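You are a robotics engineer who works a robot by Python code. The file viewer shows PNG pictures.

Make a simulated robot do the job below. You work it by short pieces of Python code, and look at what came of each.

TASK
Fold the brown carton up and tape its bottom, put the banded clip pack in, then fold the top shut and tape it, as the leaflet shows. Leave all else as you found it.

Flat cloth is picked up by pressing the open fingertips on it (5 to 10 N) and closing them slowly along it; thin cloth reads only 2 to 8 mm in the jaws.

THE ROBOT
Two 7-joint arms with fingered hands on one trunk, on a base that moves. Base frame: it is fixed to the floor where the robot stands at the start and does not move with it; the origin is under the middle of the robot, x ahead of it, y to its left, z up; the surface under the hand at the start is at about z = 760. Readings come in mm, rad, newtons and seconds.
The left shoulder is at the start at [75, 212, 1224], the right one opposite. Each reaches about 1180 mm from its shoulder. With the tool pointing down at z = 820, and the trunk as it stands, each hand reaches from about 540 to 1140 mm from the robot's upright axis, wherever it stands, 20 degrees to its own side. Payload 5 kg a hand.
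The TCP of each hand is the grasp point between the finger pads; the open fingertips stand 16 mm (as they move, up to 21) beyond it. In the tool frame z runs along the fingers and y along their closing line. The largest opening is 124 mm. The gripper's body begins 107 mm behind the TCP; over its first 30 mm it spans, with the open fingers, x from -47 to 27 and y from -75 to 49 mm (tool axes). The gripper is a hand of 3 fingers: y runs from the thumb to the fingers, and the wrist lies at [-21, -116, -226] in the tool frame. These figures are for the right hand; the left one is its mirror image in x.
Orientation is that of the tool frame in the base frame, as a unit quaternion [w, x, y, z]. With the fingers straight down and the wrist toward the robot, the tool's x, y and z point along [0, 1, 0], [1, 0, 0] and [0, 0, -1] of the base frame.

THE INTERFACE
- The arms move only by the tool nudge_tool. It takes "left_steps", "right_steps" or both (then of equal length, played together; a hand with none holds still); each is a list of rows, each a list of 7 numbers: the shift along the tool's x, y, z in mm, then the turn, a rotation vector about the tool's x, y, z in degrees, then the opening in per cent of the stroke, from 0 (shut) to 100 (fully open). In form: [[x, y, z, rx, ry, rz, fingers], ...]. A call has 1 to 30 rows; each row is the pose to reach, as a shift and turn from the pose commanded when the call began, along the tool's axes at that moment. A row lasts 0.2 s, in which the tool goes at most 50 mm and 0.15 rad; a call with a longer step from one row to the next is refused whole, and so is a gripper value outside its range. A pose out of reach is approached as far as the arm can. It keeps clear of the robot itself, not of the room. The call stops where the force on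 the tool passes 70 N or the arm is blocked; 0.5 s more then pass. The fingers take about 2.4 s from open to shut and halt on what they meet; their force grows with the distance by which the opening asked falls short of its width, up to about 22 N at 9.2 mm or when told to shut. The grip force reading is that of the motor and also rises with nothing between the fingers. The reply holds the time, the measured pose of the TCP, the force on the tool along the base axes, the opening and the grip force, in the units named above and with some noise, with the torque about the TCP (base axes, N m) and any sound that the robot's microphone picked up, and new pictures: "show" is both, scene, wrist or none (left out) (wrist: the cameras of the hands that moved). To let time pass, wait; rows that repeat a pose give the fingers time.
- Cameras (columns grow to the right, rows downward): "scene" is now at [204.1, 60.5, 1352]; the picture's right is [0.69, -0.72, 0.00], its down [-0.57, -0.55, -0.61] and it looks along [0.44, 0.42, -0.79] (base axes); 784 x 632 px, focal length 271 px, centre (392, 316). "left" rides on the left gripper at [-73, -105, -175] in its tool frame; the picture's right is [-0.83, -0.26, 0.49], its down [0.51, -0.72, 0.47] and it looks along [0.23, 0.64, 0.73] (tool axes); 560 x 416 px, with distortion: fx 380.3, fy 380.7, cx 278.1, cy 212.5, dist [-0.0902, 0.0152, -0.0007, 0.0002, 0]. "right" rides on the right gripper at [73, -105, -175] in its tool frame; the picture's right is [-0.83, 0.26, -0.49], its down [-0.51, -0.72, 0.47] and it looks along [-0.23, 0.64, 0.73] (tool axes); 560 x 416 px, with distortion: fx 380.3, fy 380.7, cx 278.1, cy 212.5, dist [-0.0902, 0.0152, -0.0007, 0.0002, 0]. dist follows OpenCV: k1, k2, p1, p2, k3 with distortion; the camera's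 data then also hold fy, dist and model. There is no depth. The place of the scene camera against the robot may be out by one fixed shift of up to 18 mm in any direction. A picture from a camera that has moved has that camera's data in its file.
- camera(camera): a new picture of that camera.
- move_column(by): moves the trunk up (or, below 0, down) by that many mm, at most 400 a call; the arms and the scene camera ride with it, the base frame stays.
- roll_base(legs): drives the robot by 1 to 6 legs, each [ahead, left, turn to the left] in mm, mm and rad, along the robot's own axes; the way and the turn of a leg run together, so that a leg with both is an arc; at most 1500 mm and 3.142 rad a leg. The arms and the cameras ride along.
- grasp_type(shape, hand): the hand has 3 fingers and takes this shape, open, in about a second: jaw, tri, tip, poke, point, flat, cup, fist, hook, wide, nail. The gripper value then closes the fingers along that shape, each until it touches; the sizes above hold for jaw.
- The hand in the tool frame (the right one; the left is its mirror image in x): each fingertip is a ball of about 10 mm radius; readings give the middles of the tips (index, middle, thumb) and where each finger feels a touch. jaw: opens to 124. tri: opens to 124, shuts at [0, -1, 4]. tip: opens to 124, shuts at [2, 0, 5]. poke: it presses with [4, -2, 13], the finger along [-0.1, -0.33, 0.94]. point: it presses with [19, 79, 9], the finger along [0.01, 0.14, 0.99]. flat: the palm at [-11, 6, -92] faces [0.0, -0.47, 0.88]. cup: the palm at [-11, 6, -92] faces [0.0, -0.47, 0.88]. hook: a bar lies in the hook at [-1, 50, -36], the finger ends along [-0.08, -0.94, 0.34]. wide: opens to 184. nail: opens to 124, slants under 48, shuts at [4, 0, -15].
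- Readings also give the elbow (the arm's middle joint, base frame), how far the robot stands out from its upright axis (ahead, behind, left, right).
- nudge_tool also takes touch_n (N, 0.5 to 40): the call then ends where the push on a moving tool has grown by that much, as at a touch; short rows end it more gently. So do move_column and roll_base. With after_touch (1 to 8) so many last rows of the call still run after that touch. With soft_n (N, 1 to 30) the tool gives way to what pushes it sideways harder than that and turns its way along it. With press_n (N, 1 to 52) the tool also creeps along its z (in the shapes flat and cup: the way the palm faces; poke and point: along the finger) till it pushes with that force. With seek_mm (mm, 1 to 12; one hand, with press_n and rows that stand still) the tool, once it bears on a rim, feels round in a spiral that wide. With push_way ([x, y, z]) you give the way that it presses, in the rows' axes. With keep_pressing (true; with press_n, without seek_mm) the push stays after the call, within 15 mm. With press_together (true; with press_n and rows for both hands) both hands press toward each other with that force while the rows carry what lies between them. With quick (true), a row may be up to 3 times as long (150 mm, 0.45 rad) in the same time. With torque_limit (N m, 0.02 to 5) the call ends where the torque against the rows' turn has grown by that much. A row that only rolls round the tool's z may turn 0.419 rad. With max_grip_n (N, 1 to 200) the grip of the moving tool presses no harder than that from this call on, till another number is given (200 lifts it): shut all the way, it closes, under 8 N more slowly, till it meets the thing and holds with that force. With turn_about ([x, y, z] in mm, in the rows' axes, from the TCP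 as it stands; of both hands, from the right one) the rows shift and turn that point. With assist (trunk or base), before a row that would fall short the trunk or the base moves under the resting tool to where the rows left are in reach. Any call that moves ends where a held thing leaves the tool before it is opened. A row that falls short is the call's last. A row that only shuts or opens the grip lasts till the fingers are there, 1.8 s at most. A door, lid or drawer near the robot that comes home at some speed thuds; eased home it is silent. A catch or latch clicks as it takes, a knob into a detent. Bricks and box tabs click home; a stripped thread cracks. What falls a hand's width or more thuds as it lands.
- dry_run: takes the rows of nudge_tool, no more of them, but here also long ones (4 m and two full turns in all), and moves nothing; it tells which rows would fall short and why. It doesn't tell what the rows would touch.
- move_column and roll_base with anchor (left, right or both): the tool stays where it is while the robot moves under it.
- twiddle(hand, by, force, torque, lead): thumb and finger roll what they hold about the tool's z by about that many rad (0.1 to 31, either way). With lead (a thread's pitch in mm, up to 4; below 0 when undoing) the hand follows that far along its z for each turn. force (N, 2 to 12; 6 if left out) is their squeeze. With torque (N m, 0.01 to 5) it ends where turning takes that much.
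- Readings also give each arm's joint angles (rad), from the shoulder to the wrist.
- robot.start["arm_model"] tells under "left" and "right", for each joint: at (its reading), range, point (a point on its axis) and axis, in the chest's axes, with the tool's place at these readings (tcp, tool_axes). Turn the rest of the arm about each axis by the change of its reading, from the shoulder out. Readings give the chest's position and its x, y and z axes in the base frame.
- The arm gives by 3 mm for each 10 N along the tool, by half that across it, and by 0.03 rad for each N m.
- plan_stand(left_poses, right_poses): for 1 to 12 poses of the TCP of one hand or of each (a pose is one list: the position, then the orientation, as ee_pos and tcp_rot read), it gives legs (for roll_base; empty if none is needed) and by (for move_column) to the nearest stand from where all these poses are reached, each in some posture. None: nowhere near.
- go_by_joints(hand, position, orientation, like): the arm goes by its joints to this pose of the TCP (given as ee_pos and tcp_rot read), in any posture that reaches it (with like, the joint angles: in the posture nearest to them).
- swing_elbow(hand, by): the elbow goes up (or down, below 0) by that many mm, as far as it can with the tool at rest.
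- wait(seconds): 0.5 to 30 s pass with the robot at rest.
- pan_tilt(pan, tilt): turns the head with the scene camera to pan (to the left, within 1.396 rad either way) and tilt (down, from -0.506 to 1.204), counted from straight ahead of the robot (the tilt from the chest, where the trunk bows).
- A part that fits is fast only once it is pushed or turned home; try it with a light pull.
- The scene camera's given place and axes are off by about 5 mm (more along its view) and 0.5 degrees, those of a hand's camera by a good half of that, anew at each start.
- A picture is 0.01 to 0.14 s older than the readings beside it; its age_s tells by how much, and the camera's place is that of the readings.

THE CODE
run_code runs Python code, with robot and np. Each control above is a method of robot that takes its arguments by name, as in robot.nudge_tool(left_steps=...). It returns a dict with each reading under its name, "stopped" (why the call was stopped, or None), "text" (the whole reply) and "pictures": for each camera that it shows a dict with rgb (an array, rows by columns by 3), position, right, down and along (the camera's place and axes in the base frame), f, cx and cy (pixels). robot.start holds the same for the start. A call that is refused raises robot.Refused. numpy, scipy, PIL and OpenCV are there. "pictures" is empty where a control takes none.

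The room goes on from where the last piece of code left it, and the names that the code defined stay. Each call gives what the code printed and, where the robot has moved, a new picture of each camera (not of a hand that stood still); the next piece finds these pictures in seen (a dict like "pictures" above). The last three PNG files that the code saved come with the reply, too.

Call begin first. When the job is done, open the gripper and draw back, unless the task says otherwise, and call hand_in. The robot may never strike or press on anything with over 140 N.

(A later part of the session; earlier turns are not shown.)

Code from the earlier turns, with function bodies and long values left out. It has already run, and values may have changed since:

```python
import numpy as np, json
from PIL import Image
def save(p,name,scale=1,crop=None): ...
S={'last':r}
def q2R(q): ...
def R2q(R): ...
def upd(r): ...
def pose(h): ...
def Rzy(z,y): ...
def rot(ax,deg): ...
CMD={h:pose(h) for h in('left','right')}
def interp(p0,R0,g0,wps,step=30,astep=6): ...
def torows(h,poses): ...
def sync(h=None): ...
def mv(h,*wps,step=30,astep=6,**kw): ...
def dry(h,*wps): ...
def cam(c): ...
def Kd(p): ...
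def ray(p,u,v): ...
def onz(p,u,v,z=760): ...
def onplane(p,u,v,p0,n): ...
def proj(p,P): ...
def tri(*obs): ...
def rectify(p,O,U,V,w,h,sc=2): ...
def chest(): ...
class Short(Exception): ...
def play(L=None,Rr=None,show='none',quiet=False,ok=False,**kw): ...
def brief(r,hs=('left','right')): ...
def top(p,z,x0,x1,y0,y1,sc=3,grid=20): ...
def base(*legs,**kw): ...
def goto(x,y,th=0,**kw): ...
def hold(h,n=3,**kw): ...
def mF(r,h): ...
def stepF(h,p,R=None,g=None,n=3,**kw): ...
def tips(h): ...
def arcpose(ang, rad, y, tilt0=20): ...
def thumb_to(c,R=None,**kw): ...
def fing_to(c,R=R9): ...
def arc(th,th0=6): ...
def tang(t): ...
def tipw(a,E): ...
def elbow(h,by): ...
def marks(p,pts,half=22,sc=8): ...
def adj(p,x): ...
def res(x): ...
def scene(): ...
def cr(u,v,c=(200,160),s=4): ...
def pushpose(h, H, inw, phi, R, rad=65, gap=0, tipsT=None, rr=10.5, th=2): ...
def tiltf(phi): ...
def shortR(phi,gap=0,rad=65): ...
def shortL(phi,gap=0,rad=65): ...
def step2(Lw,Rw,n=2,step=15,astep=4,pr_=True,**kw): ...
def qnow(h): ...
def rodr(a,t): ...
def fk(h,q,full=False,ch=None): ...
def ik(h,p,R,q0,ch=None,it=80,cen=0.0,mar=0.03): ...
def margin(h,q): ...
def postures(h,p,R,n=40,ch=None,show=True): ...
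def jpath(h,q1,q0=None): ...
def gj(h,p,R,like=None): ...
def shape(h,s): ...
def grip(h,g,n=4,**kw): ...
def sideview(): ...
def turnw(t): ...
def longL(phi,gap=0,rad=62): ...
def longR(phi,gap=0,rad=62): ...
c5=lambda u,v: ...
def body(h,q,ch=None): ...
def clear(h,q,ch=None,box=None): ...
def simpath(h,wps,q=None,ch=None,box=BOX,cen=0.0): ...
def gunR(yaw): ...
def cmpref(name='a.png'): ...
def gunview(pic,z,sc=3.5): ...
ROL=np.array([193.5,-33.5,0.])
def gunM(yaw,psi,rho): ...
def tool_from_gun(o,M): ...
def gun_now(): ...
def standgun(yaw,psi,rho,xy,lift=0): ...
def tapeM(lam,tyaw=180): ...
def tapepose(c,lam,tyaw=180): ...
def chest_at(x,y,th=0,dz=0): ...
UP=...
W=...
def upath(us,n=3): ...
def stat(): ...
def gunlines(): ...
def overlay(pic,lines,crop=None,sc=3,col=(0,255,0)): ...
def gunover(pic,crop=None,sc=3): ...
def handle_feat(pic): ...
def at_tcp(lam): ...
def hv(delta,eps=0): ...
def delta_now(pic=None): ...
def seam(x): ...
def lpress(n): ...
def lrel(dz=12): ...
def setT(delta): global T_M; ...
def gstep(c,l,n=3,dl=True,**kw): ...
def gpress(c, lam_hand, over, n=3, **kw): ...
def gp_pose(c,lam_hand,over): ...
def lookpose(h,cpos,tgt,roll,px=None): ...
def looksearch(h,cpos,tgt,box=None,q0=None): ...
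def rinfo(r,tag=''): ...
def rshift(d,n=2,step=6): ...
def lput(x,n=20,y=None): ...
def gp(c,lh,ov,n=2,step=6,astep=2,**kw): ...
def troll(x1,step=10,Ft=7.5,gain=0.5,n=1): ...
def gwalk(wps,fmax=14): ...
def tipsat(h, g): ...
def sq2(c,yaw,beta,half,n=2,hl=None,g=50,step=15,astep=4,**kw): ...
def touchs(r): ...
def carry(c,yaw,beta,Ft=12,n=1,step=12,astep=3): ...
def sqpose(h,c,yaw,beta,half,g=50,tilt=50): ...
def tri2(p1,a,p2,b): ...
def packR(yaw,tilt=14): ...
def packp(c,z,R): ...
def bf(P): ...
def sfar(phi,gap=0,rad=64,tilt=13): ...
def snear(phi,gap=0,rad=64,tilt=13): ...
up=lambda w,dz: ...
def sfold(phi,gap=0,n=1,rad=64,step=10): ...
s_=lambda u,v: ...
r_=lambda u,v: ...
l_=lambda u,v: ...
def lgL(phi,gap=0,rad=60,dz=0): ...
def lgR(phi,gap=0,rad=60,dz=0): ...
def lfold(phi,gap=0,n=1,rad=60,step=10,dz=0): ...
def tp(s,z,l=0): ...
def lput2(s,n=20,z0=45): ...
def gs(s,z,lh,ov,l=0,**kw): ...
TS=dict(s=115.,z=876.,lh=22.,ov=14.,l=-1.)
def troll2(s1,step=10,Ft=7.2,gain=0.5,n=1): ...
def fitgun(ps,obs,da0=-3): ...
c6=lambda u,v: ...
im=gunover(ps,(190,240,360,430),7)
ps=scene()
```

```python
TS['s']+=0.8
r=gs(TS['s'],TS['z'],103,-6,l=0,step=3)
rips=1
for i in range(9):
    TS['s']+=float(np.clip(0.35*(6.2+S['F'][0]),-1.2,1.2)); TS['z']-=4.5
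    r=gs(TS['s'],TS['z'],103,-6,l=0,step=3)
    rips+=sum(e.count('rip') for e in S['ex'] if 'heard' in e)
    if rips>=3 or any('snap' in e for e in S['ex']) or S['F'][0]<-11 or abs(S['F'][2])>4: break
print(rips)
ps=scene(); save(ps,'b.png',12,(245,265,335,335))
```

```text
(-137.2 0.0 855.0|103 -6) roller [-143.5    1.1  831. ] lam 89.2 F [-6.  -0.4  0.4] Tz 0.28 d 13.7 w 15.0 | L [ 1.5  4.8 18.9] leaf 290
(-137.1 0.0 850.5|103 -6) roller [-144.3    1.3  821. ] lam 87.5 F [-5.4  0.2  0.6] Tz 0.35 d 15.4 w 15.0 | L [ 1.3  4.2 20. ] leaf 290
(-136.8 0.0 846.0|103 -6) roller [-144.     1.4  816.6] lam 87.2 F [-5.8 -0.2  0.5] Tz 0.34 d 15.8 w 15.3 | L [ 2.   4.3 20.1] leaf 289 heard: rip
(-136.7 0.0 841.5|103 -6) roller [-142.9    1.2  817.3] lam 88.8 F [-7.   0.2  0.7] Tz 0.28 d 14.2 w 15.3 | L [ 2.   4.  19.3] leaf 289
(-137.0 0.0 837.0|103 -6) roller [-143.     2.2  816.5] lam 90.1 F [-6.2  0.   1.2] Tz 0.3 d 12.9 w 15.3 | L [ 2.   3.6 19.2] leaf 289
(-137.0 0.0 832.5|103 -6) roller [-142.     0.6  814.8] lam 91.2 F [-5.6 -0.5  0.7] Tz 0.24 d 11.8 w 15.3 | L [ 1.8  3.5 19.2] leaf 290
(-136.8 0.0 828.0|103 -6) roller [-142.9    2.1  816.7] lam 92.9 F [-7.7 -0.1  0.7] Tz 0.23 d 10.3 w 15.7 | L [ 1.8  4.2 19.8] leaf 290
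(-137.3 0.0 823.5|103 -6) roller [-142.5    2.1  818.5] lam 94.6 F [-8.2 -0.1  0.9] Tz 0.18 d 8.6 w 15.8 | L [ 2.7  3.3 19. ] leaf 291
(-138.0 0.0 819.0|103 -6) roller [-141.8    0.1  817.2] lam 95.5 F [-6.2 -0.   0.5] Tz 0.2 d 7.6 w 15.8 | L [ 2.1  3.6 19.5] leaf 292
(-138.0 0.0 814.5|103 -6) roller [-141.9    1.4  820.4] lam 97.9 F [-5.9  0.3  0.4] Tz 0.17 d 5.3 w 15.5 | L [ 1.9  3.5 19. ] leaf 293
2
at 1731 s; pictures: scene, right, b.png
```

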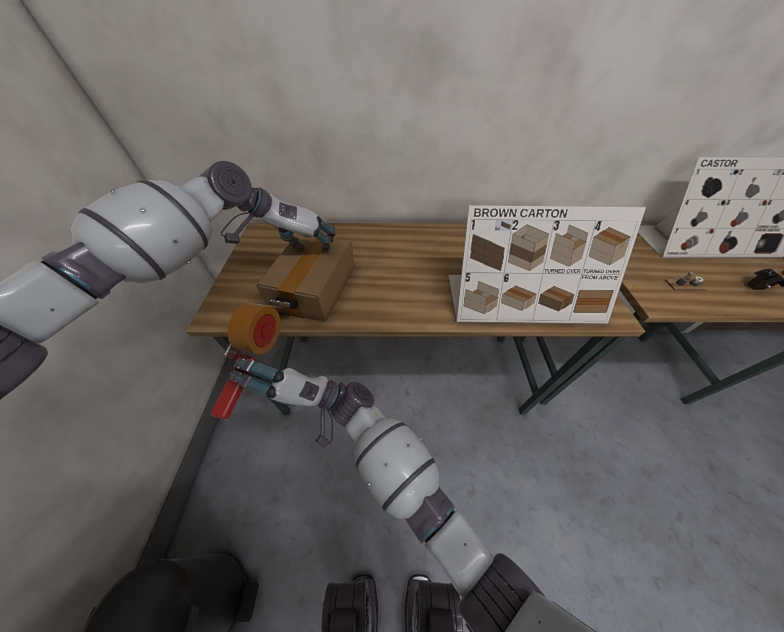

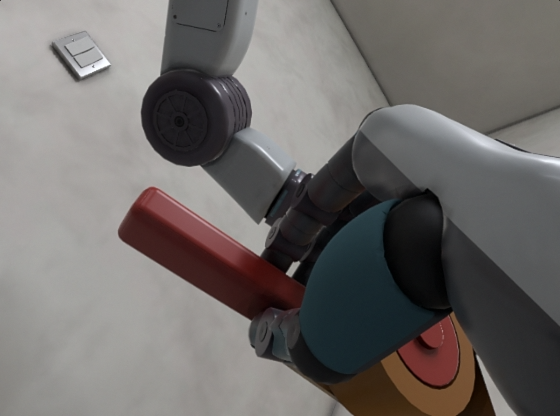

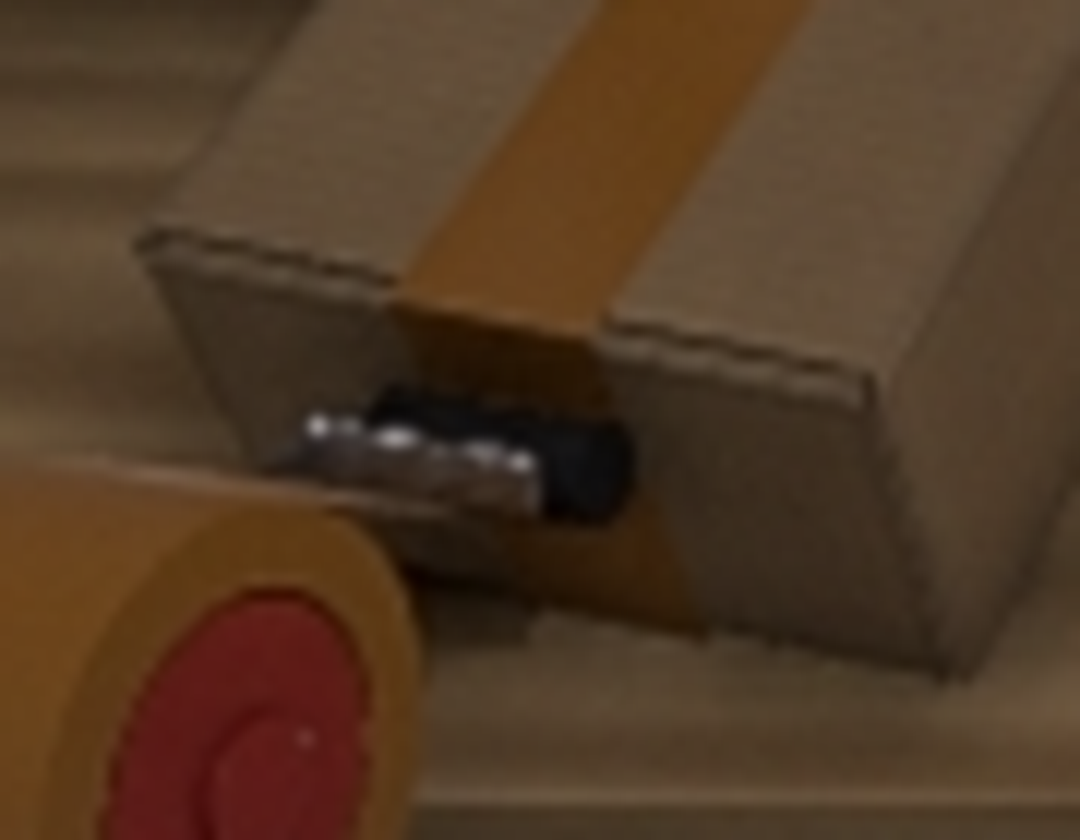

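```python
for z in (819,823):
    r=gs(-137.6,z,103,-6,l=0,step=3)
for s in (-139,-140.5,-142,-143.5):
    r=gs(s,823,103,-6,l=0,step=3)
TS.update(s=-143.5,z=823)
ps=scene(); save(ps,'b.png',12,(245,275,335,345))
```

```text
(-137.6 0.0 819.0|103 -6) roller [-141.8    0.5  821.6] lam 96.9 F [-7.2 -0.4  0.9] Tz 0.22 d 6.4 w 15.5 | L [ 2.   3.7 19. ] leaf 291
(-137.6 0.0 823.0|103 -6) roller [-140.9    1.9  819.7] lam 95.1 F [-7.2  0.1  0.7] Tz 0.2 d 8.1 w 15.6 | L [ 1.6  3.6 20. ] leaf 291
(-139.0 0.0 823.0|103 -6) roller [-142.5    0.6  800.6] lam 89.7 F [-1.5  0.1  0.1] Tz 0.33 d 13.1 w 16.5 | L [ 1.4  3.3 19.8] leaf 290
(-140.5 0.0 823.0|103 -6) roller [-143.8    0.4  801.3] lam 89.7 F [ 0.5 -0.1 -0.1] Tz 0.33 d 13.1 w 16.2 | L [ 1.3  3.9 20.5] leaf 293
(-142.0 0.0 823.0|103 -6) roller [-144.8    0.   800.9] lam 89.8 F [ 0.1 -0.4 -0.1] Tz 0.34 d 13.1 w 16.2 | L [ 1.4  3.8 20.8] leaf 295
(-143.5 0.0 823.0|103 -6) roller [-146.7    1.3  804.3] lam 91.0 F [-0.1 -0.   0.2] Tz 0.34 d 11.9 w 16.1 | L [ 0.9  3.5 19.4] leaf 295
at 1736 s; pictures: scene, right, b.png
```

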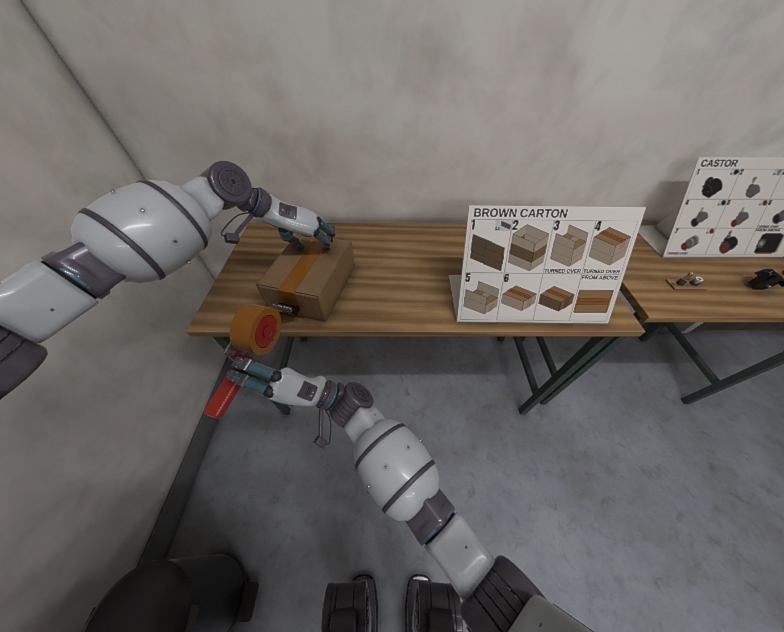

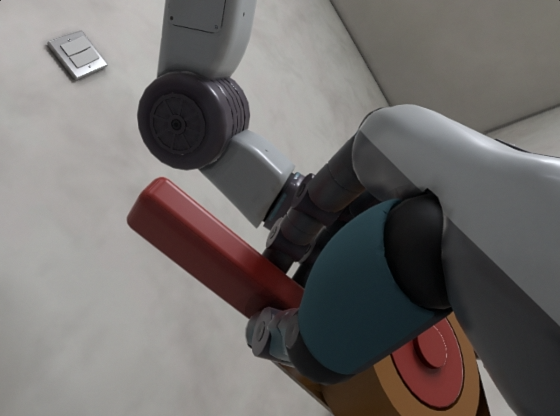

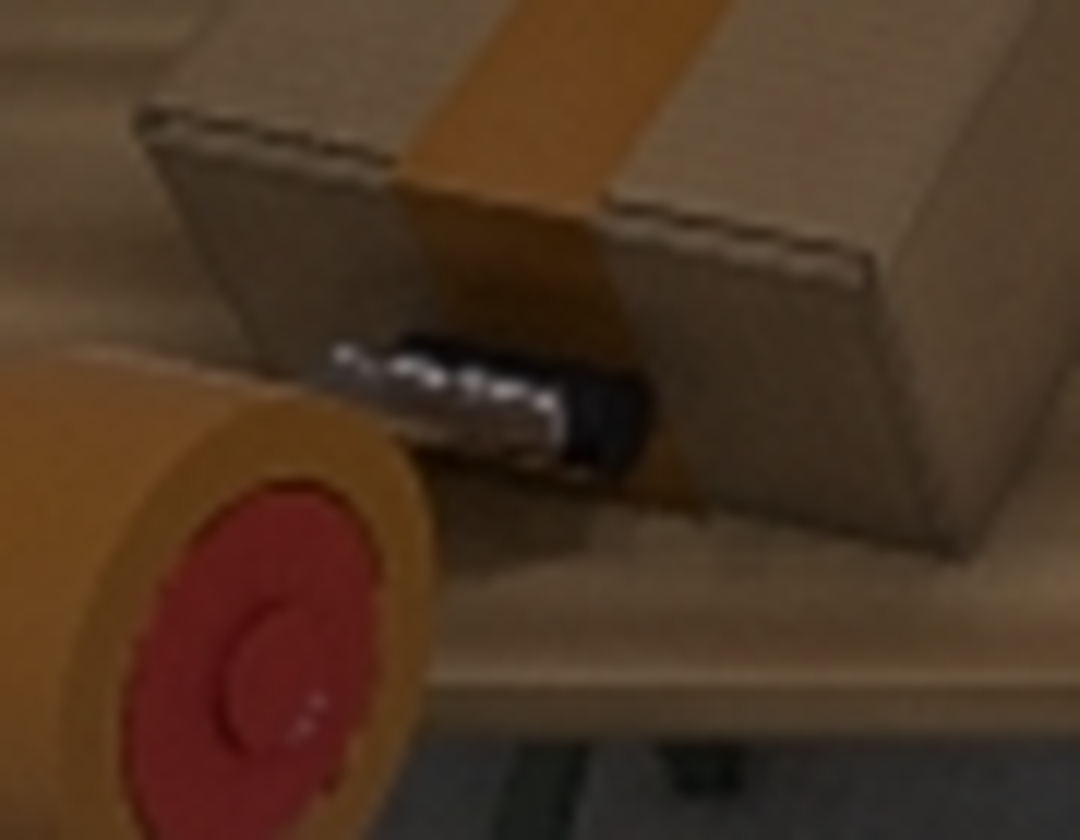

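```python
x=fitgun(ps,[((193.5,-33.5,25),(245+603/12-.5,275+425/12-.5)),((89,27,24),(245+255/12-.5,275+675/12-.5))])
for i in range(10):
    TS['s']+=1.3
    r=gs(TS['s'],TS['z'],103,-6,l=0,step=3)
    if S['F'][0]<-6 or any('rip' in e or 'snap' in e for e in S['ex']): break
ps=scene(); save(ps,'b.png',12,(245,275,335,345))
```

```text
delta,eps,da [8.3 4.6 5.3] res [-0.2 -0.1  0.1  0.6  1.2] roller [-139.9    4.5  817.1]
(-142.2 0.0 823.0|103 -6) roller [-145.     1.6  802. ] lam 90.6 F [-0.3  0.   0.1] Tz 0.34 d 12.2 w 16.1 | L [ 0.5  3.7 20.5] leaf 294
(-140.9 0.0 823.0|103 -6) roller [-144.2    0.1  804.8] lam 91.1 F [ 0.1 -0.  -0.1] Tz 0.33 d 11.7 w 16.1 | L [ 1.2  3.9 20.3] leaf 293
(-139.6 0.0 823.0|103 -6) roller [-142.8    0.8  804.2] lam 90.9 F [-0.8  0.  -0.2] Tz 0.34 d 11.9 w 16.3 | L [ 1.3  3.7 20.2] leaf 292
(-138.3 0.0 823.0|103 -6) roller [-142.6    0.8  804.1] lam 90.8 F [-4.2 -0.2  0.3] Tz 0.39 d 12.0 w 15.4 | L [ 1.4  3.7 20.2] leaf 291 heard: rip
at 1739 s; pictures: scene, right, b.png
```

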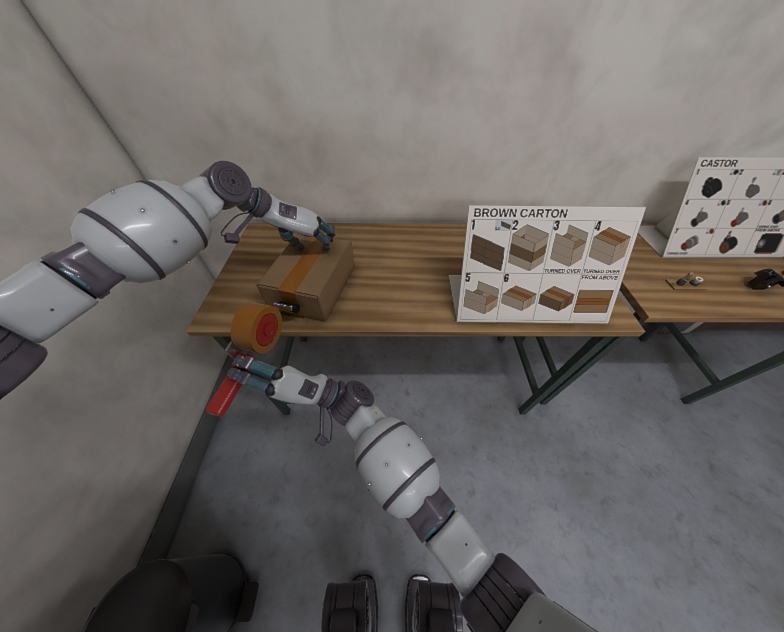

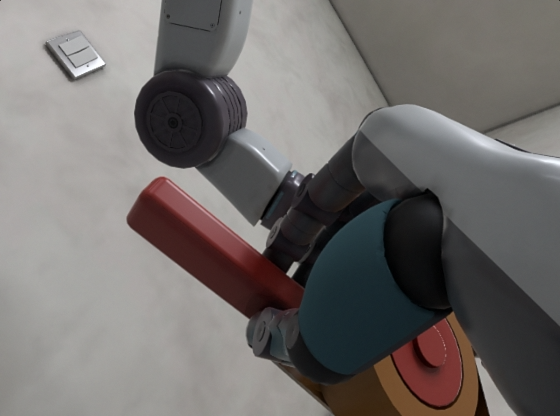

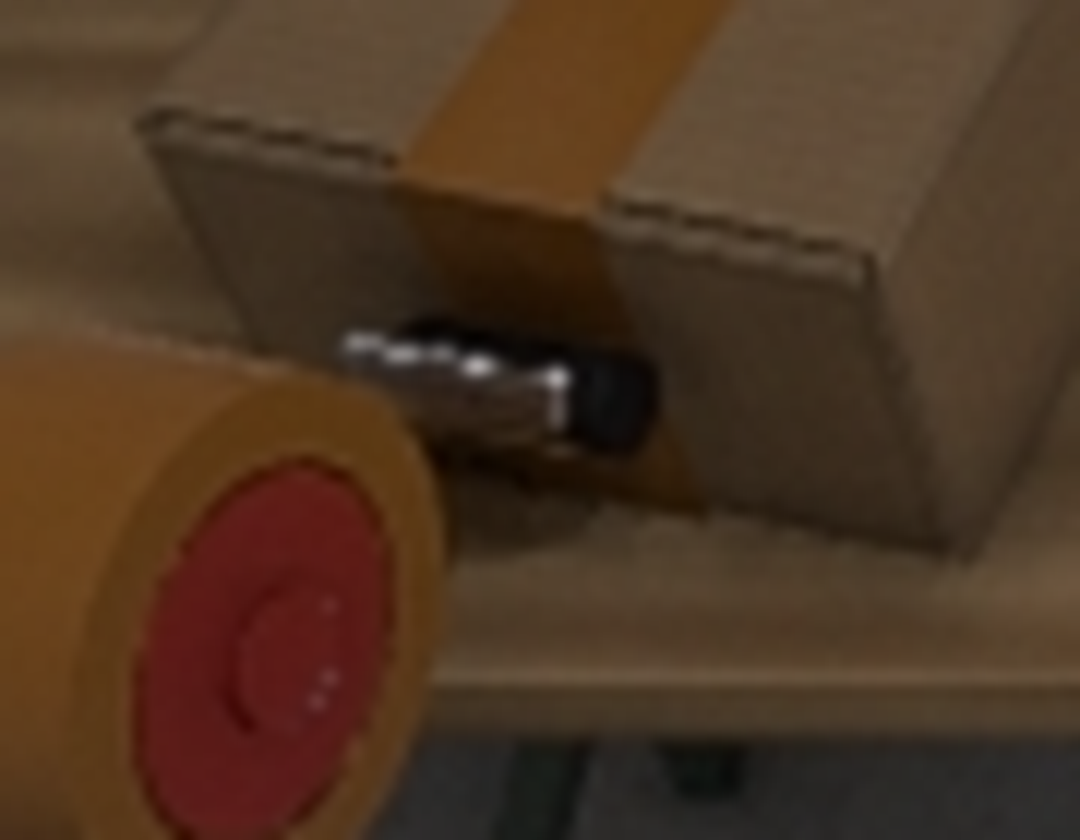

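```python
r=gs(-137.5,823,103,-6,l=0,step=3)
r=gs(-146,823,103,-6,l=0,step=3)
r=gs(-156,826,100,-6,l=0,step=4)
wps=[gp_pose(tp(-165,828,0),lh,-6) for lh in (90,80,70,60)]
try: simpath('right',wps,box=None)
except Exception as e: print(e)
```

```text
(-137.5 0.0 823.0|103 -6) roller [-142.6    0.8  803.6] lam 90.6 F [-4.1  0.   0.2] Tz 0.37 d 12.2 w 15.5 | L [ 1.   3.5 20. ] leaf 291
(-146.0 0.0 823.0|103 -6) roller [-148.7   -0.7  809.3] lam 92.4 F [0.1 0.1 0.4] Tz 0.27 d 10.5 w 15.5 | L [ 1.9  3.2 19.7] leaf 297
(-156.0 0.0 826.0|100 -6) roller [-157.3    0.8  820.9] lam 92.0 F [-0.1 -0.   0.2] Tz 0.36 d 8.1 w 15.5 | L [-0.   3.4 20.8] leaf 307
[202. 307. 882.] e 0.000 [ 0.48 -0.02 -0.7   1.65 -0.66  0.76  0.86] m 0.38 el [-185. -199.  757.] {'leaf': (326, 'wrist'), 'table': (166, 'wrist'), 'wall': (579, 'thumb')}
[214. 304. 915.] e 0.000 [ 0.47 -0.02 -0.71  1.73 -0.63  0.6   0.99] m 0.38 el [-190. -198.  756.] {'leaf': (335, 'wrist'), 'table': (177, 'wrist'), 'wall': (580, 'thumb')}
[232. 299. 945.] e 0.000 [ 0.48 -0.02 -0.73  1.8  -0.59  0.43  1.12] m 0.38 el [-186. -199.  757.] {'leaf': (341, 'wrist'), 'table': (187, 'wrist'), 'wall': (582, 'thumb')}
[253. 293. 971.] e 0.000 [ 0.51 -0.02 -0.74  1.86 -0.54  0.25  1.24] m 0.39 el [-172. -201.  757.] {'leaf': (341, 'fore'), 'table': (195, 'wrist'), 'wall': (586, 'thumb')}
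at 1743 s; pictures: scene, right
```

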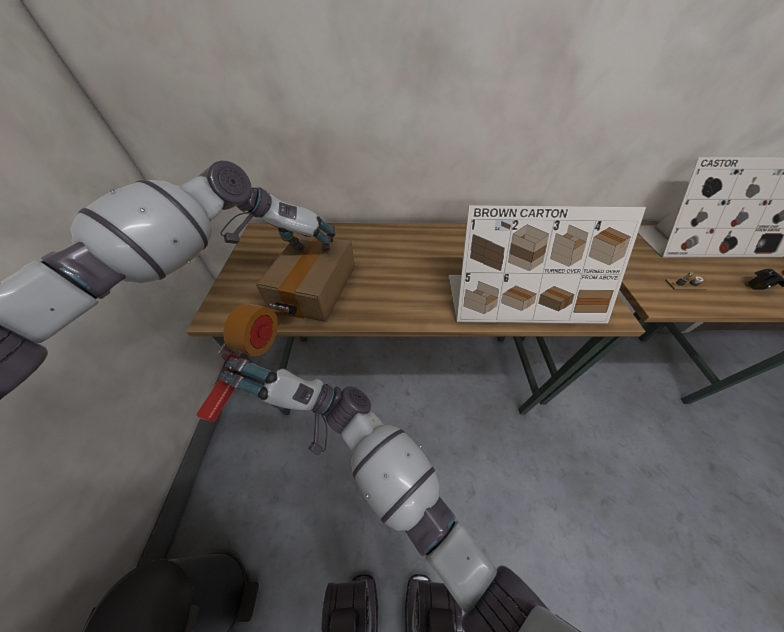

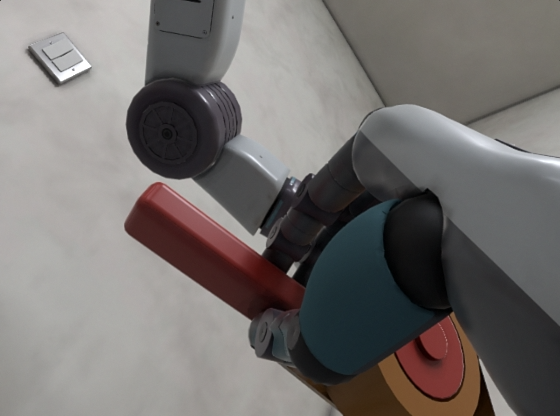

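```python
done=False
for s,z,lh in [(-162,828,90),(-165,828,80),(-167,828,70),(-170,828,60),(-185,828,55),(-200,828,55),(-215,828,55),(-230,828,55),(-245,828,55),(-260,828,55)]:
    r=gs(s,z,lh,-6,l=0,step=8,astep=3)
    if np.linalg.norm(S['F'])>6: print('force'); break
    if any('snap' in e for e in S['ex']): done=True; break
ps=scene(); save(ps,'b.png',7,(210,220,370,380))
```

```text
(-162.0 0.0 828.0|90 -6) roller [-160.8    0.2  838.2] lam 86.3 F [0.1 0.  0.3] Tz 0.36 d 3.8 w 15.5 | L [ 0.7  3.3 19.8] leaf 323
(-165.0 0.0 828.0|80 -6) roller [-166.8    0.9  828.2] lam 73.3 F [ 0.3 -0.1  0.4] Tz 0.39 d 6.9 w 16.0 | L [-0.1  2.8 20.4] leaf 335
(-167.0 0.0 828.0|70 -6) roller [-168.8    0.5  826.4] lam 62.7 F [-0.1  0.   0.3] Tz 0.34 d 7.6 w 15.7 | L [ 0.4  2.8 20.5] leaf 343
(-170.0 0.0 828.0|60 -6) roller [-173.8    0.2  827.9] lam 52.3 F [0.2 0.4 0.1] Tz 0.29 d 7.9 w 15.8 | L [ 0.9  2.4 20.1] leaf 346
(-185.0 0.0 828.0|55 -6) roller [-191.2   -0.1  826.4] lam 46.8 F [-0.1 -0.1 -0.2] Tz 0.31 d 8.2 w 15.8 | L [ 0.   2.7 20.5] leaf 356
(-200.0 0.0 828.0|55 -6) roller [-206.5    0.7  825.7] lam 46.9 F [-0.2  0.1  0. ] Tz 0.32 d 8.2 w 15.8 | L [ 0.3  3.  20. ] leaf 370
(-215.0 0.0 828.0|55 -6) roller [-221.     1.2  826.6] lam 47.0 F [-0.1 -0.2  0.1] Tz 0.3 d 8.1 w 15.8 | L [ 0.4  3.  20.7] leaf 384
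(-230.0 0.0 828.0|55 -6) roller [-235.9   -0.2  827.4] lam 47.0 F [ 0.  -0.   0.3] Tz 0.33 d 8.1 w 15.8 | L [ 0.7  2.5 20.3] leaf 398 heard: snap
at 1752 s; pictures: scene, right, b.png
```

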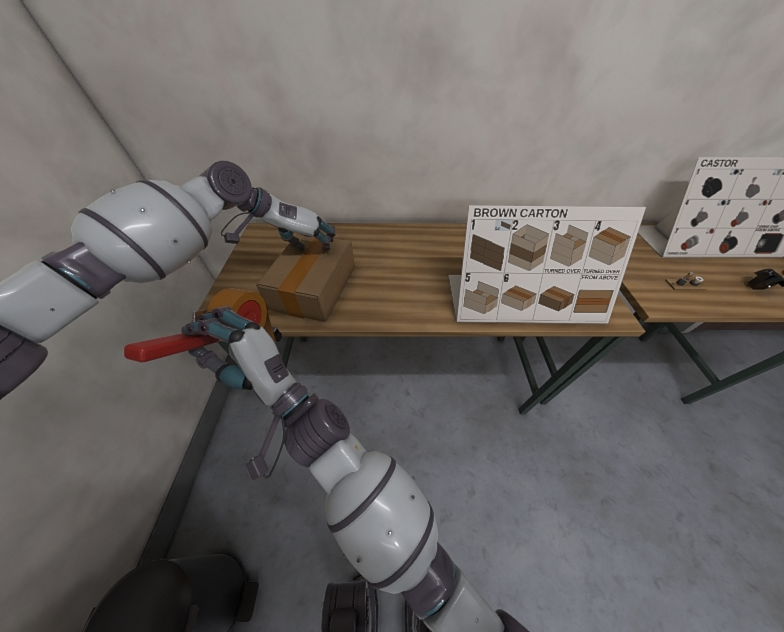

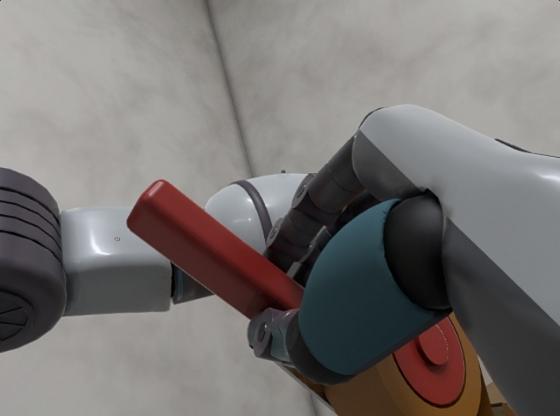

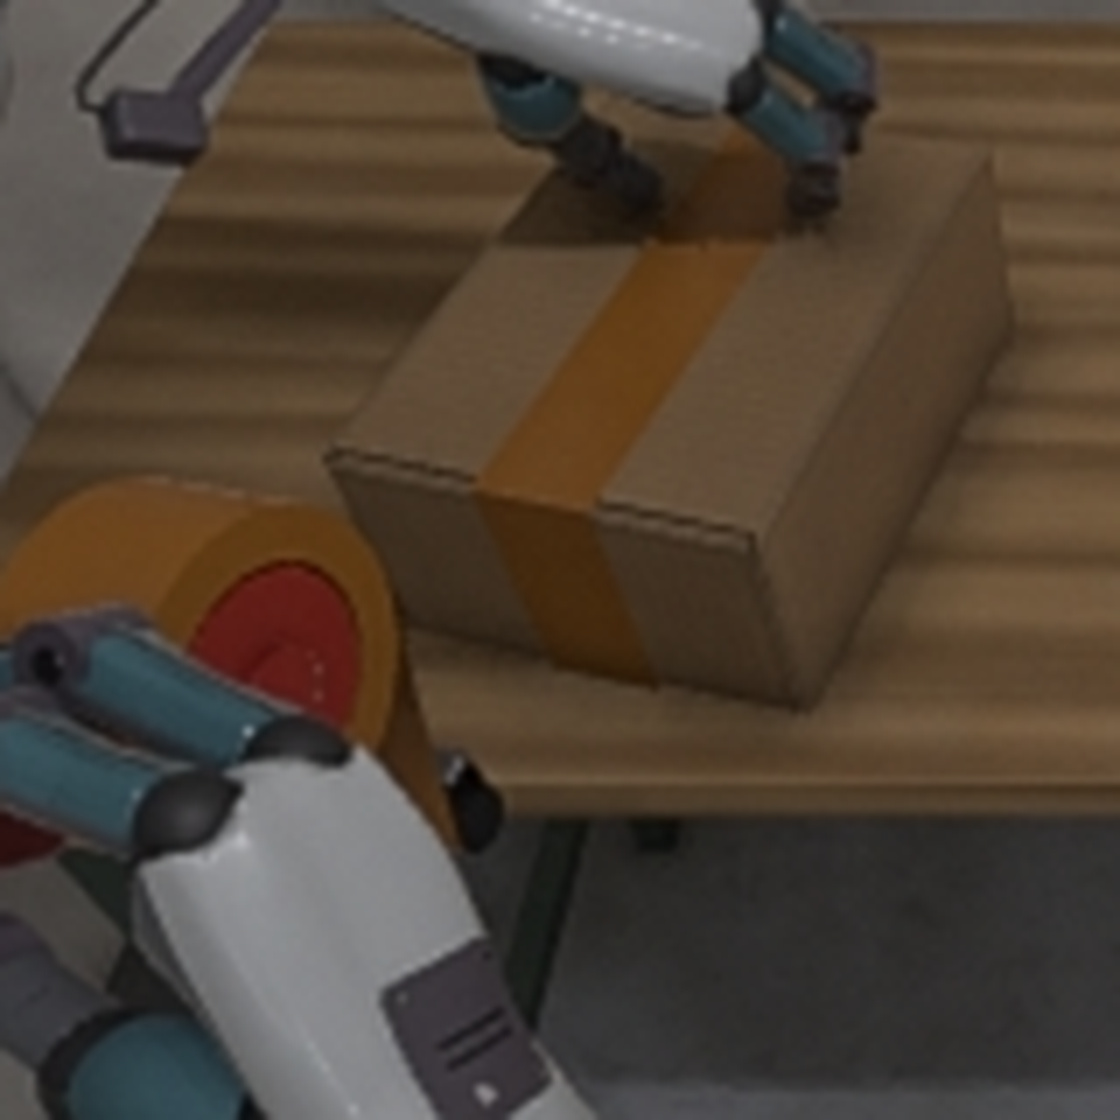

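```python
r=lrel(15); print(mF(r,'left'))
p,R=CMD['left']; r=mv('left',(p+[-20,60,110],R),step=15,quiet=True)
ps=scene(); save(ps,'b.png',7,(210,220,370,380))
print('UP',UP); print('W',[(np.round(w[0]),) for w in W])
EPS=0.5; setT(0)
DN=upath(UP)[::-1]+[standgun(*UP[0])]
print([np.round(d[0]) for d in DN])
path=[gp_pose(tp(-240,880,-20),35,0),gp_pose((330,160,950),15,0),gp_pose((330,60,990),5,0),(W[-1][0]+[-50,0,20],W[-1][1]),W[-2],W[-3]]
mid=((W[-3][0]+DN[0][0])/2,interp(*W[-3][:2],0,[DN[0]],1e3,1e3)[0][1])
q=simpath('right',path+DN,box=None)
```

```text
[0.5 0.3 0.9]
UP [(6.7, 0, 0, array([602.77, -97.8 ])), (6.7, 7, 0, array([602.77, -97.8 ])), (0, 9, 0, array([542.77, -97.8 ])), (-20, 12, 0, array([490., -95.])), (-20, 20, 15, array([490., -95.])), (-20, 28, 35, array([490., -95.])), (-20, 36, 55, array([490., -95.])), (-20, 45, 70, array([490., -95.]))]
W [(array([405., -86., 792.]),), (array([410., -85., 816.]),), (array([355., -63., 823.]),), (array([329.,   1., 833.]),), (array([339., -13., 866.]),), (array([352., -34., 897.]),), (array([366., -57., 920.]),), (array([383., -76., 938.]),), (array([397., -83., 972.]),), (array([ 441.,  -61., 1025.]),), (array([ 505.,  -32., 1056.]),)]
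[array([383., -75., 940.]), array([377., -69., 934.]), array([371., -62., 929.]), array([365., -56., 922.]), array([360., -48., 915.]), array([356., -41., 907.]), array([351., -33., 898.]), array([347., -26., 889.]), array([342., -18., 878.]), array([338., -12., 867.]), array([334.,  -7., 856.]), array([331.,  -2., 845.]), array([328.,   2., 833.]), array([334., -18., 830.]), array([342., -39., 827.]), array([353., -62., 823.]), array([371., -69., 821.]), array([390., -77., 819.]), array([408., -84., 817.]), array([406., -85., 809.]), array([404., -85., 801.]), array([403., -85., 792.])]
[ 228.  279. 1060.] e 0.000 [ 0.53 -0.01 -0.83  2.14 -0.36 -0.26  1.4 ] m 0.38 el [-167. -203.  755.] {'leaf': (387, 'fore'), 'table': (297, 'palm'), 'wall': (597, 'thumb')}
[ 312.  161. 1148.] e 0.000 [ 0.76  0.11 -0.64  2.32  0.04 -0.75  1.59] m 0.20 el [ -51. -264.  781.] {'leaf': (326, 'fore'), 'table': (292, 'fore'), 'wall': (617, 'palm')}
[ 346.   52. 1188.] e 0.000 [ 0.87  0.27 -0.43  2.39  0.35 -0.94  1.7 ] m 0.12 el [  -6. -346.  813.] {'leaf': (314, 'fore'), 'table': (290, 'elbow'), 'wall': (586, 'palm')}
[ 455.  -32. 1076.] e 0.000 [ 1.05  0.72 -0.65  1.94  1.4  -0.36  1.15] m 0.57 el [  14. -535.  934.] {'leaf': (117, 'palm'), 'table': (211, 'fore'), 'wall': (440, 'palm')}
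[ 441.  -61. 1025.] e 0.001 [ 1.05  0.86 -0.89  1.94  1.37  0.17  0.87] m 0.57 el [ -13. -578.  963.] {'leaf': (109, 'palm'), 'table': (158, 'wrist'), 'wall': (473, 'palm')}
[397. -83. 972.] e 0.000 [ 1.08  0.96 -1.08  1.92  1.02  0.46  0.91] m 0.59 el [ -29. -607.  993.] {'leaf': (114, 'palm'), 'table': (118, 'wrist'), 'wall': (511, 'palm')}
[383. -75. 940.] e 0.000 [ 1.22  0.99 -1.26  1.88  0.79  0.47  1.04] m 0.63 el [  -7. -615. 1025.] {'leaf': (106, 'palm'), 'table': (107, 'wrist'), 'wall': (509, 'palm')}
[377. -69. 934.] e 0.000 [ 1.31  1.   -1.34  1.87  0.69  0.46  1.11] m 0.64 el [   6. -618. 1044.] {'leaf': (106, 'palm'), 'table': (112, 'wrist'), 'wall': (506, 'palm')}
[371. -62. 929.] e 0.000 [ 1.41  1.   -1.43  1.87  0.59  0.45  1.18] m 0.64 el [  20. -619. 1063.] {'leaf': (107, 'palm'), 'table': (118, 'wrist'), 'wall': (504, 'palm')}
[365. -56. 922.] e 0.000 [ 1.5   1.   -1.52  1.87  0.49  0.43  1.25] m 0.64 el [  34. -618. 1082.] {'leaf': (108, 'palm'), 'table': (126, 'wrist'), 'wall': (502, 'palm')}
[360. -48. 915.] e 0.000 [ 1.64  0.99 -1.66  1.87  0.37  0.4   1.35] m 0.64 el [  56. -614. 1112.] {'leaf': (109, 'palm'), 'table': (140, 'wrist'), 'wall': (497, 'palm')}
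[356. -41. 907.] e 0.000 [ 1.79  0.96 -1.8   1.87  0.27  0.38  1.46] m 0.64 el [  79. -606. 1145.] {'leaf': (110, 'palm'), 'table': (150, 'thumb'), 'wall': (493, 'palm')}
[351. -33. 898.] e 0.000 [ 1.93  0.92 -1.95  1.88  0.18  0.35  1.55] m 0.62 el [ 103. -593. 1180.] {'leaf': (114, 'palm'), 'table': (152, 'thumb'), 'wall': (490, 'palm')}
[347. -26. 889.] e 0.000 [ 2.06  0.85 -2.08  1.88  0.11  0.32  1.63] m 0.48 el [ 128. -573. 1217.] {'leaf': (119, 'palm'), 'table': (153, 'thumb'), 'wall': (486, 'wrist')}
[342. -18. 878.] e 0.000 [ 2.18  0.77 -2.21  1.88  0.06  0.29  1.7 ] m 0.35 el [ 152. -546. 1257.] {'leaf': (126, 'wrist'), 'table': (153, 'thumb'), 'wall': (481, 'wrist')}
[338. -12. 867.] e 0.000 [ 2.28  0.67 -2.33  1.88  0.03  0.26  1.77] m 0.24 el [ 176. -510. 1297.] {'leaf': (129, 'wrist'), 'table': (152, 'thumb'), 'wall': (477, 'wrist')}
[334.  -7. 856.] e 0.000 [ 2.35  0.58 -2.41  1.89  0.01  0.23  1.81] m 0.16 el [ 191. -478. 1327.] {'leaf': (136, 'wrist'), 'table': (150, 'thumb'), 'wall': (479, 'wrist')}
[331.  -2. 845.] e 0.000 [ 2.41  0.49 -2.48  1.89  0.01  0.19  1.84] m 0.08 el [ 205. -439. 1355.] {'leaf': (144, 'wrist'), 'table': (146, 'thumb'), 'wall': (481, 'wrist')}
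[328.   2. 833.] e 0.028 [ 2.45  0.39 -2.54  1.89 -0.01  0.16  1.91] m 0.03 el [ 216. -395. 1380.] {'leaf': (158, 'wrist'), 'table': (145, 'thumb'), 'wall': (484, 'wrist')}
[334. -18. 830.] e 0.010 [ 2.44  0.42 -2.54  1.85 -0.1   0.27  1.86] m 0.03 el [ 214. -408. 1371.] {'leaf': (135, 'wrist'), 'table': (137, 'thumb'), 'wall': (466, 'wrist')}
[342. -39. 827.] e 0.000 [ 2.42  0.44 -2.53  1.8  -0.15  0.38  1.79] m 0.04 el [ 212. -420. 1362.] {'leaf': (113, 'wrist'), 'table': (129, 'thumb'), 'wall': (447, 'wrist')}
[353. -62. 823.] e 0.000 [ 2.4   0.46 -2.52  1.74 -0.2   0.5   1.7 ] m 0.05 el [ 211. -430. 1351.] {'leaf': (91, 'wrist'), 'table': (124, 'thumb'), 'wall': (425, 'wrist')}
[371. -69. 821.] e 0.000 [ 2.38  0.46 -2.5   1.68 -0.21  0.56  1.67] m 0.06 el [ 213. -429. 1343.] {'leaf': (72, 'wrist'), 'table': (121, 'thumb'), 'wall': (405, 'wrist')}
[390. -77. 819.] e 0.000 [ 2.35  0.46 -2.49  1.62 -0.23  0.62  1.63] m 0.08 el [ 216. -427. 1334.] {'leaf': (54, 'wrist'), 'table': (119, 'thumb'), 'wall': (385, 'wrist')}
[408. -84. 817.] e 0.000 [ 2.33  0.46 -2.47  1.55 -0.24  0.68  1.59] m 0.10 el [ 220. -425. 1324.] {'leaf': (35, 'wrist'), 'table': (117, 'thumb'), 'wall': (364, 'wrist')}
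[406. -85. 809.] e 0.000 [ 2.33  0.47 -2.47  1.58 -0.25  0.62  1.57] m 0.10 el [ 218. -430. 1323.] {'leaf': (41, 'wrist'), 'table': (109, 'thumb'), 'wall': (375, 'wrist')}
[404. -85. 801.] e 0.000 [ 2.32  0.48 -2.47  1.61 -0.27  0.57  1.55] m 0.09 el [ 216. -435. 1320.] {'leaf': (46, 'wrist'), 'table': (101, 'thumb'), 'wall': (386, 'wrist')}
[403. -85. 792.] e 0.000 [ 2.32  0.49 -2.47  1.63 -0.28  0.51  1.53] m 0.09 el [ 214. -440. 1317.] {'leaf': (52, 'wrist'), 'table': (93, 'thumb'), 'wall': (396, 'wrist')}
at 1756 s; pictures: scene, left, b.png
```

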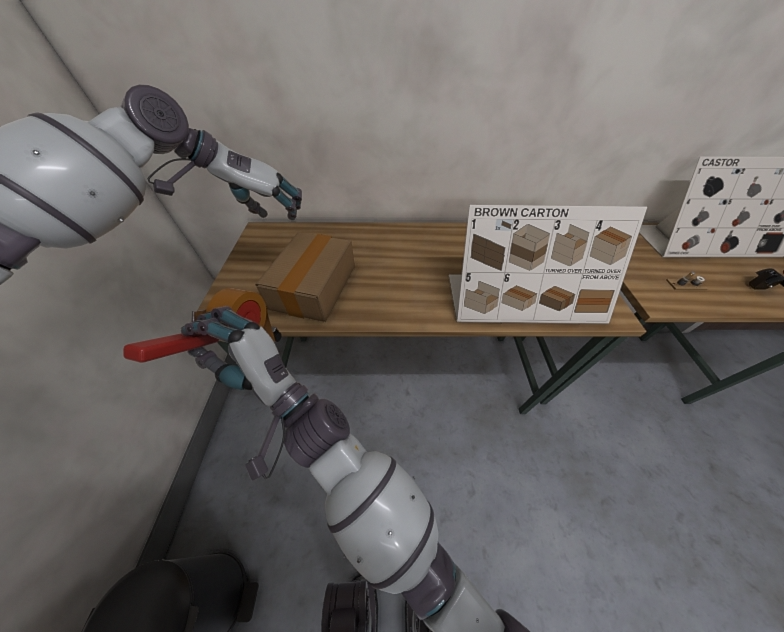

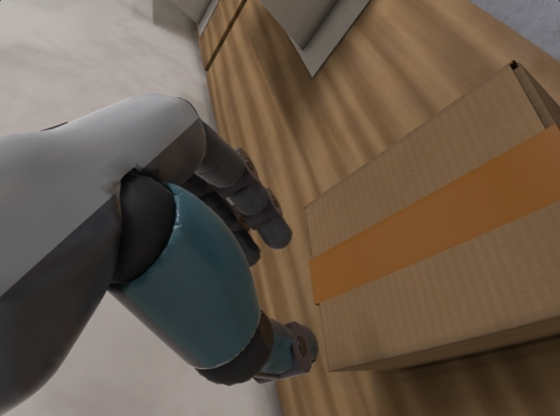

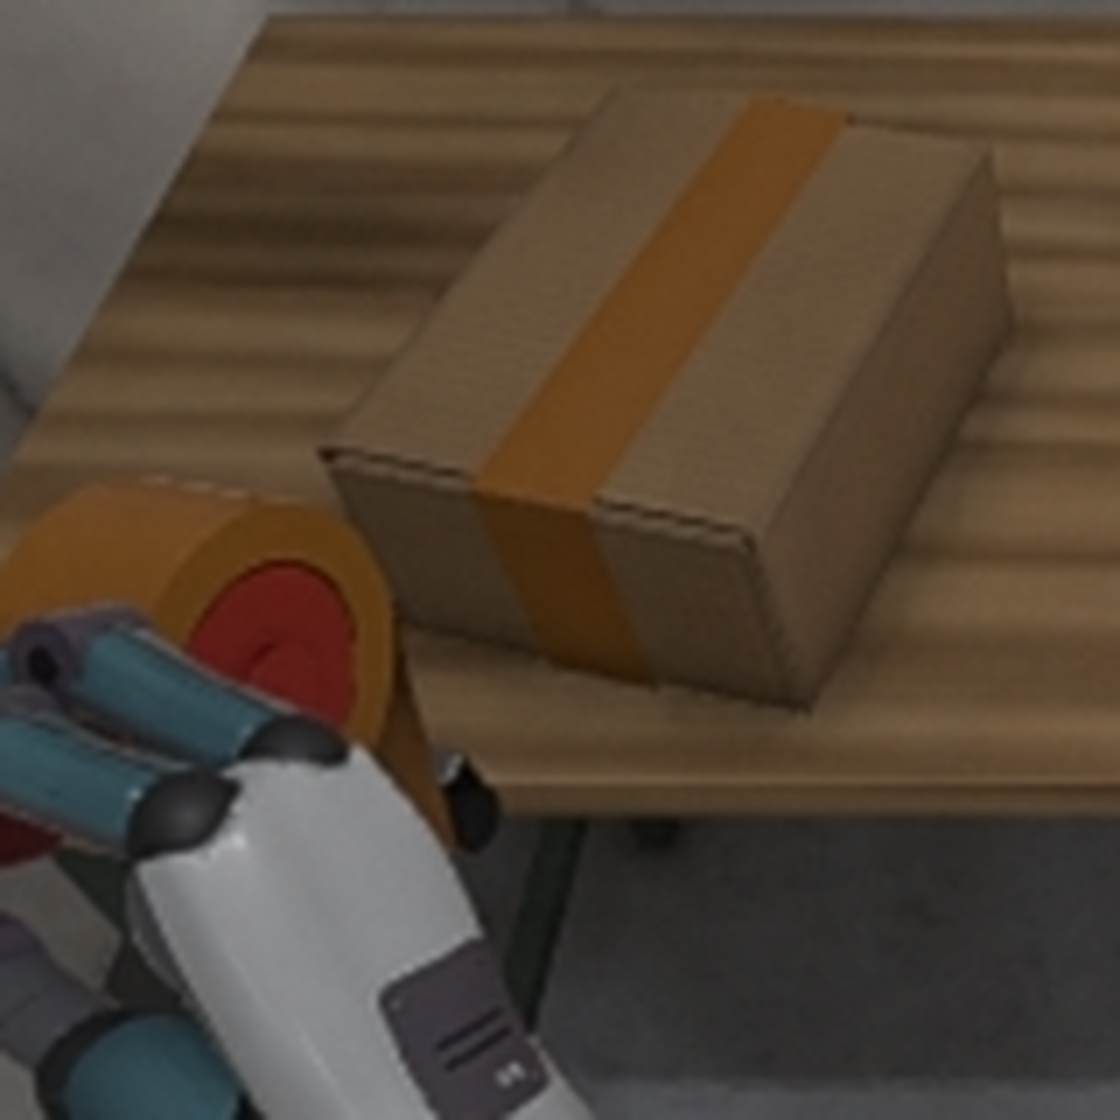

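```python
path=[gp_pose(tp(-240,860,-20),35,0),gp_pose((330,160,900),15,0),gp_pose((380,50,900),5,0),(W[-1][0]+[-50,0,20],W[-1][1]),W[-2],W[-3]]
q=simpath('right',path,box=None)
ok=gwalk(path[:4])
ps=scene(); Image.fromarray(gunover(ps,(230,150,530,450),4)).save('a.png')
print(qnow('right'))
```

```text
[ 228.  279. 1040.] e 0.000 [ 0.5  -0.   -0.82  2.11 -0.37 -0.21  1.4 ] m 0.40 el [-180. -205.  754.] {'leaf': (387, 'fore'), 'table': (282, 'palm'), 'wall': (597, 'thumb')}
[ 312.  161. 1098.] e 0.000 [ 0.69  0.15 -0.65  2.27  0.   -0.62  1.6 ] m 0.24 el [ -85. -283.  772.] {'leaf': (317, 'fore'), 'table': (282, 'fore'), 'wall': (617, 'palm')}
[ 396.   42. 1098.] e 0.000 [ 0.81  0.38 -0.49  2.22  0.35 -0.64  1.72] m 0.29 el [ -37. -397.  816.] {'leaf': (232, 'palm'), 'table': (245, 'fore'), 'wall': (536, 'palm')}
[ 455.  -32. 1076.] e 0.000 [ 1.31  0.88 -1.01  1.94  1.32 -0.11  1.38] m 0.57 el [  41. -585. 1023.] {'leaf': (117, 'palm'), 'table': (233, 'fore'), 'wall': (440, 'palm')}
[ 441.  -61. 1025.] e 0.000 [ 0.94  0.79 -0.73  1.94  0.92  0.07  1.25] m 0.57 el [ -30. -556.  927.] {'leaf': (108, 'palm'), 'table': (158, 'wrist'), 'wall': (472, 'palm')}
[397. -83. 972.] e 0.000 [ 0.91  0.89 -0.85  1.92  0.74  0.35  1.13] m 0.59 el [ -57. -588.  948.] {'leaf': (114, 'palm'), 'table': (118, 'wrist'), 'wall': (511, 'palm')}
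0 [ 228.  279. 1040.] F [ 0.6 -1.2 -4.1] T [ 0.06 -0.05  0.24] w 15.8 d 5.6 leaf 386
1 [ 312.  161. 1098.] F [ 0.9 -0.2 -3.9] T [-0.   -0.04  0.13] w 15.7 d 5.4 leaf 317
2 [ 396.   42. 1098.] F [ 0.8  0.2 -3.4] T [-0.05 -0.02  0.05] w 15.7 d 5.6 leaf 232
3 [ 455.  -32. 1076.] F [ 2.1  0.2 -4.2] T [ 0.02 -0.07  0.07] w 15.7 d 4.9 leaf 117
[ 1.31  0.89 -1.02  1.94  1.33 -0.1   1.37]
at 1768 s; pictures: scene, right, a.png
```

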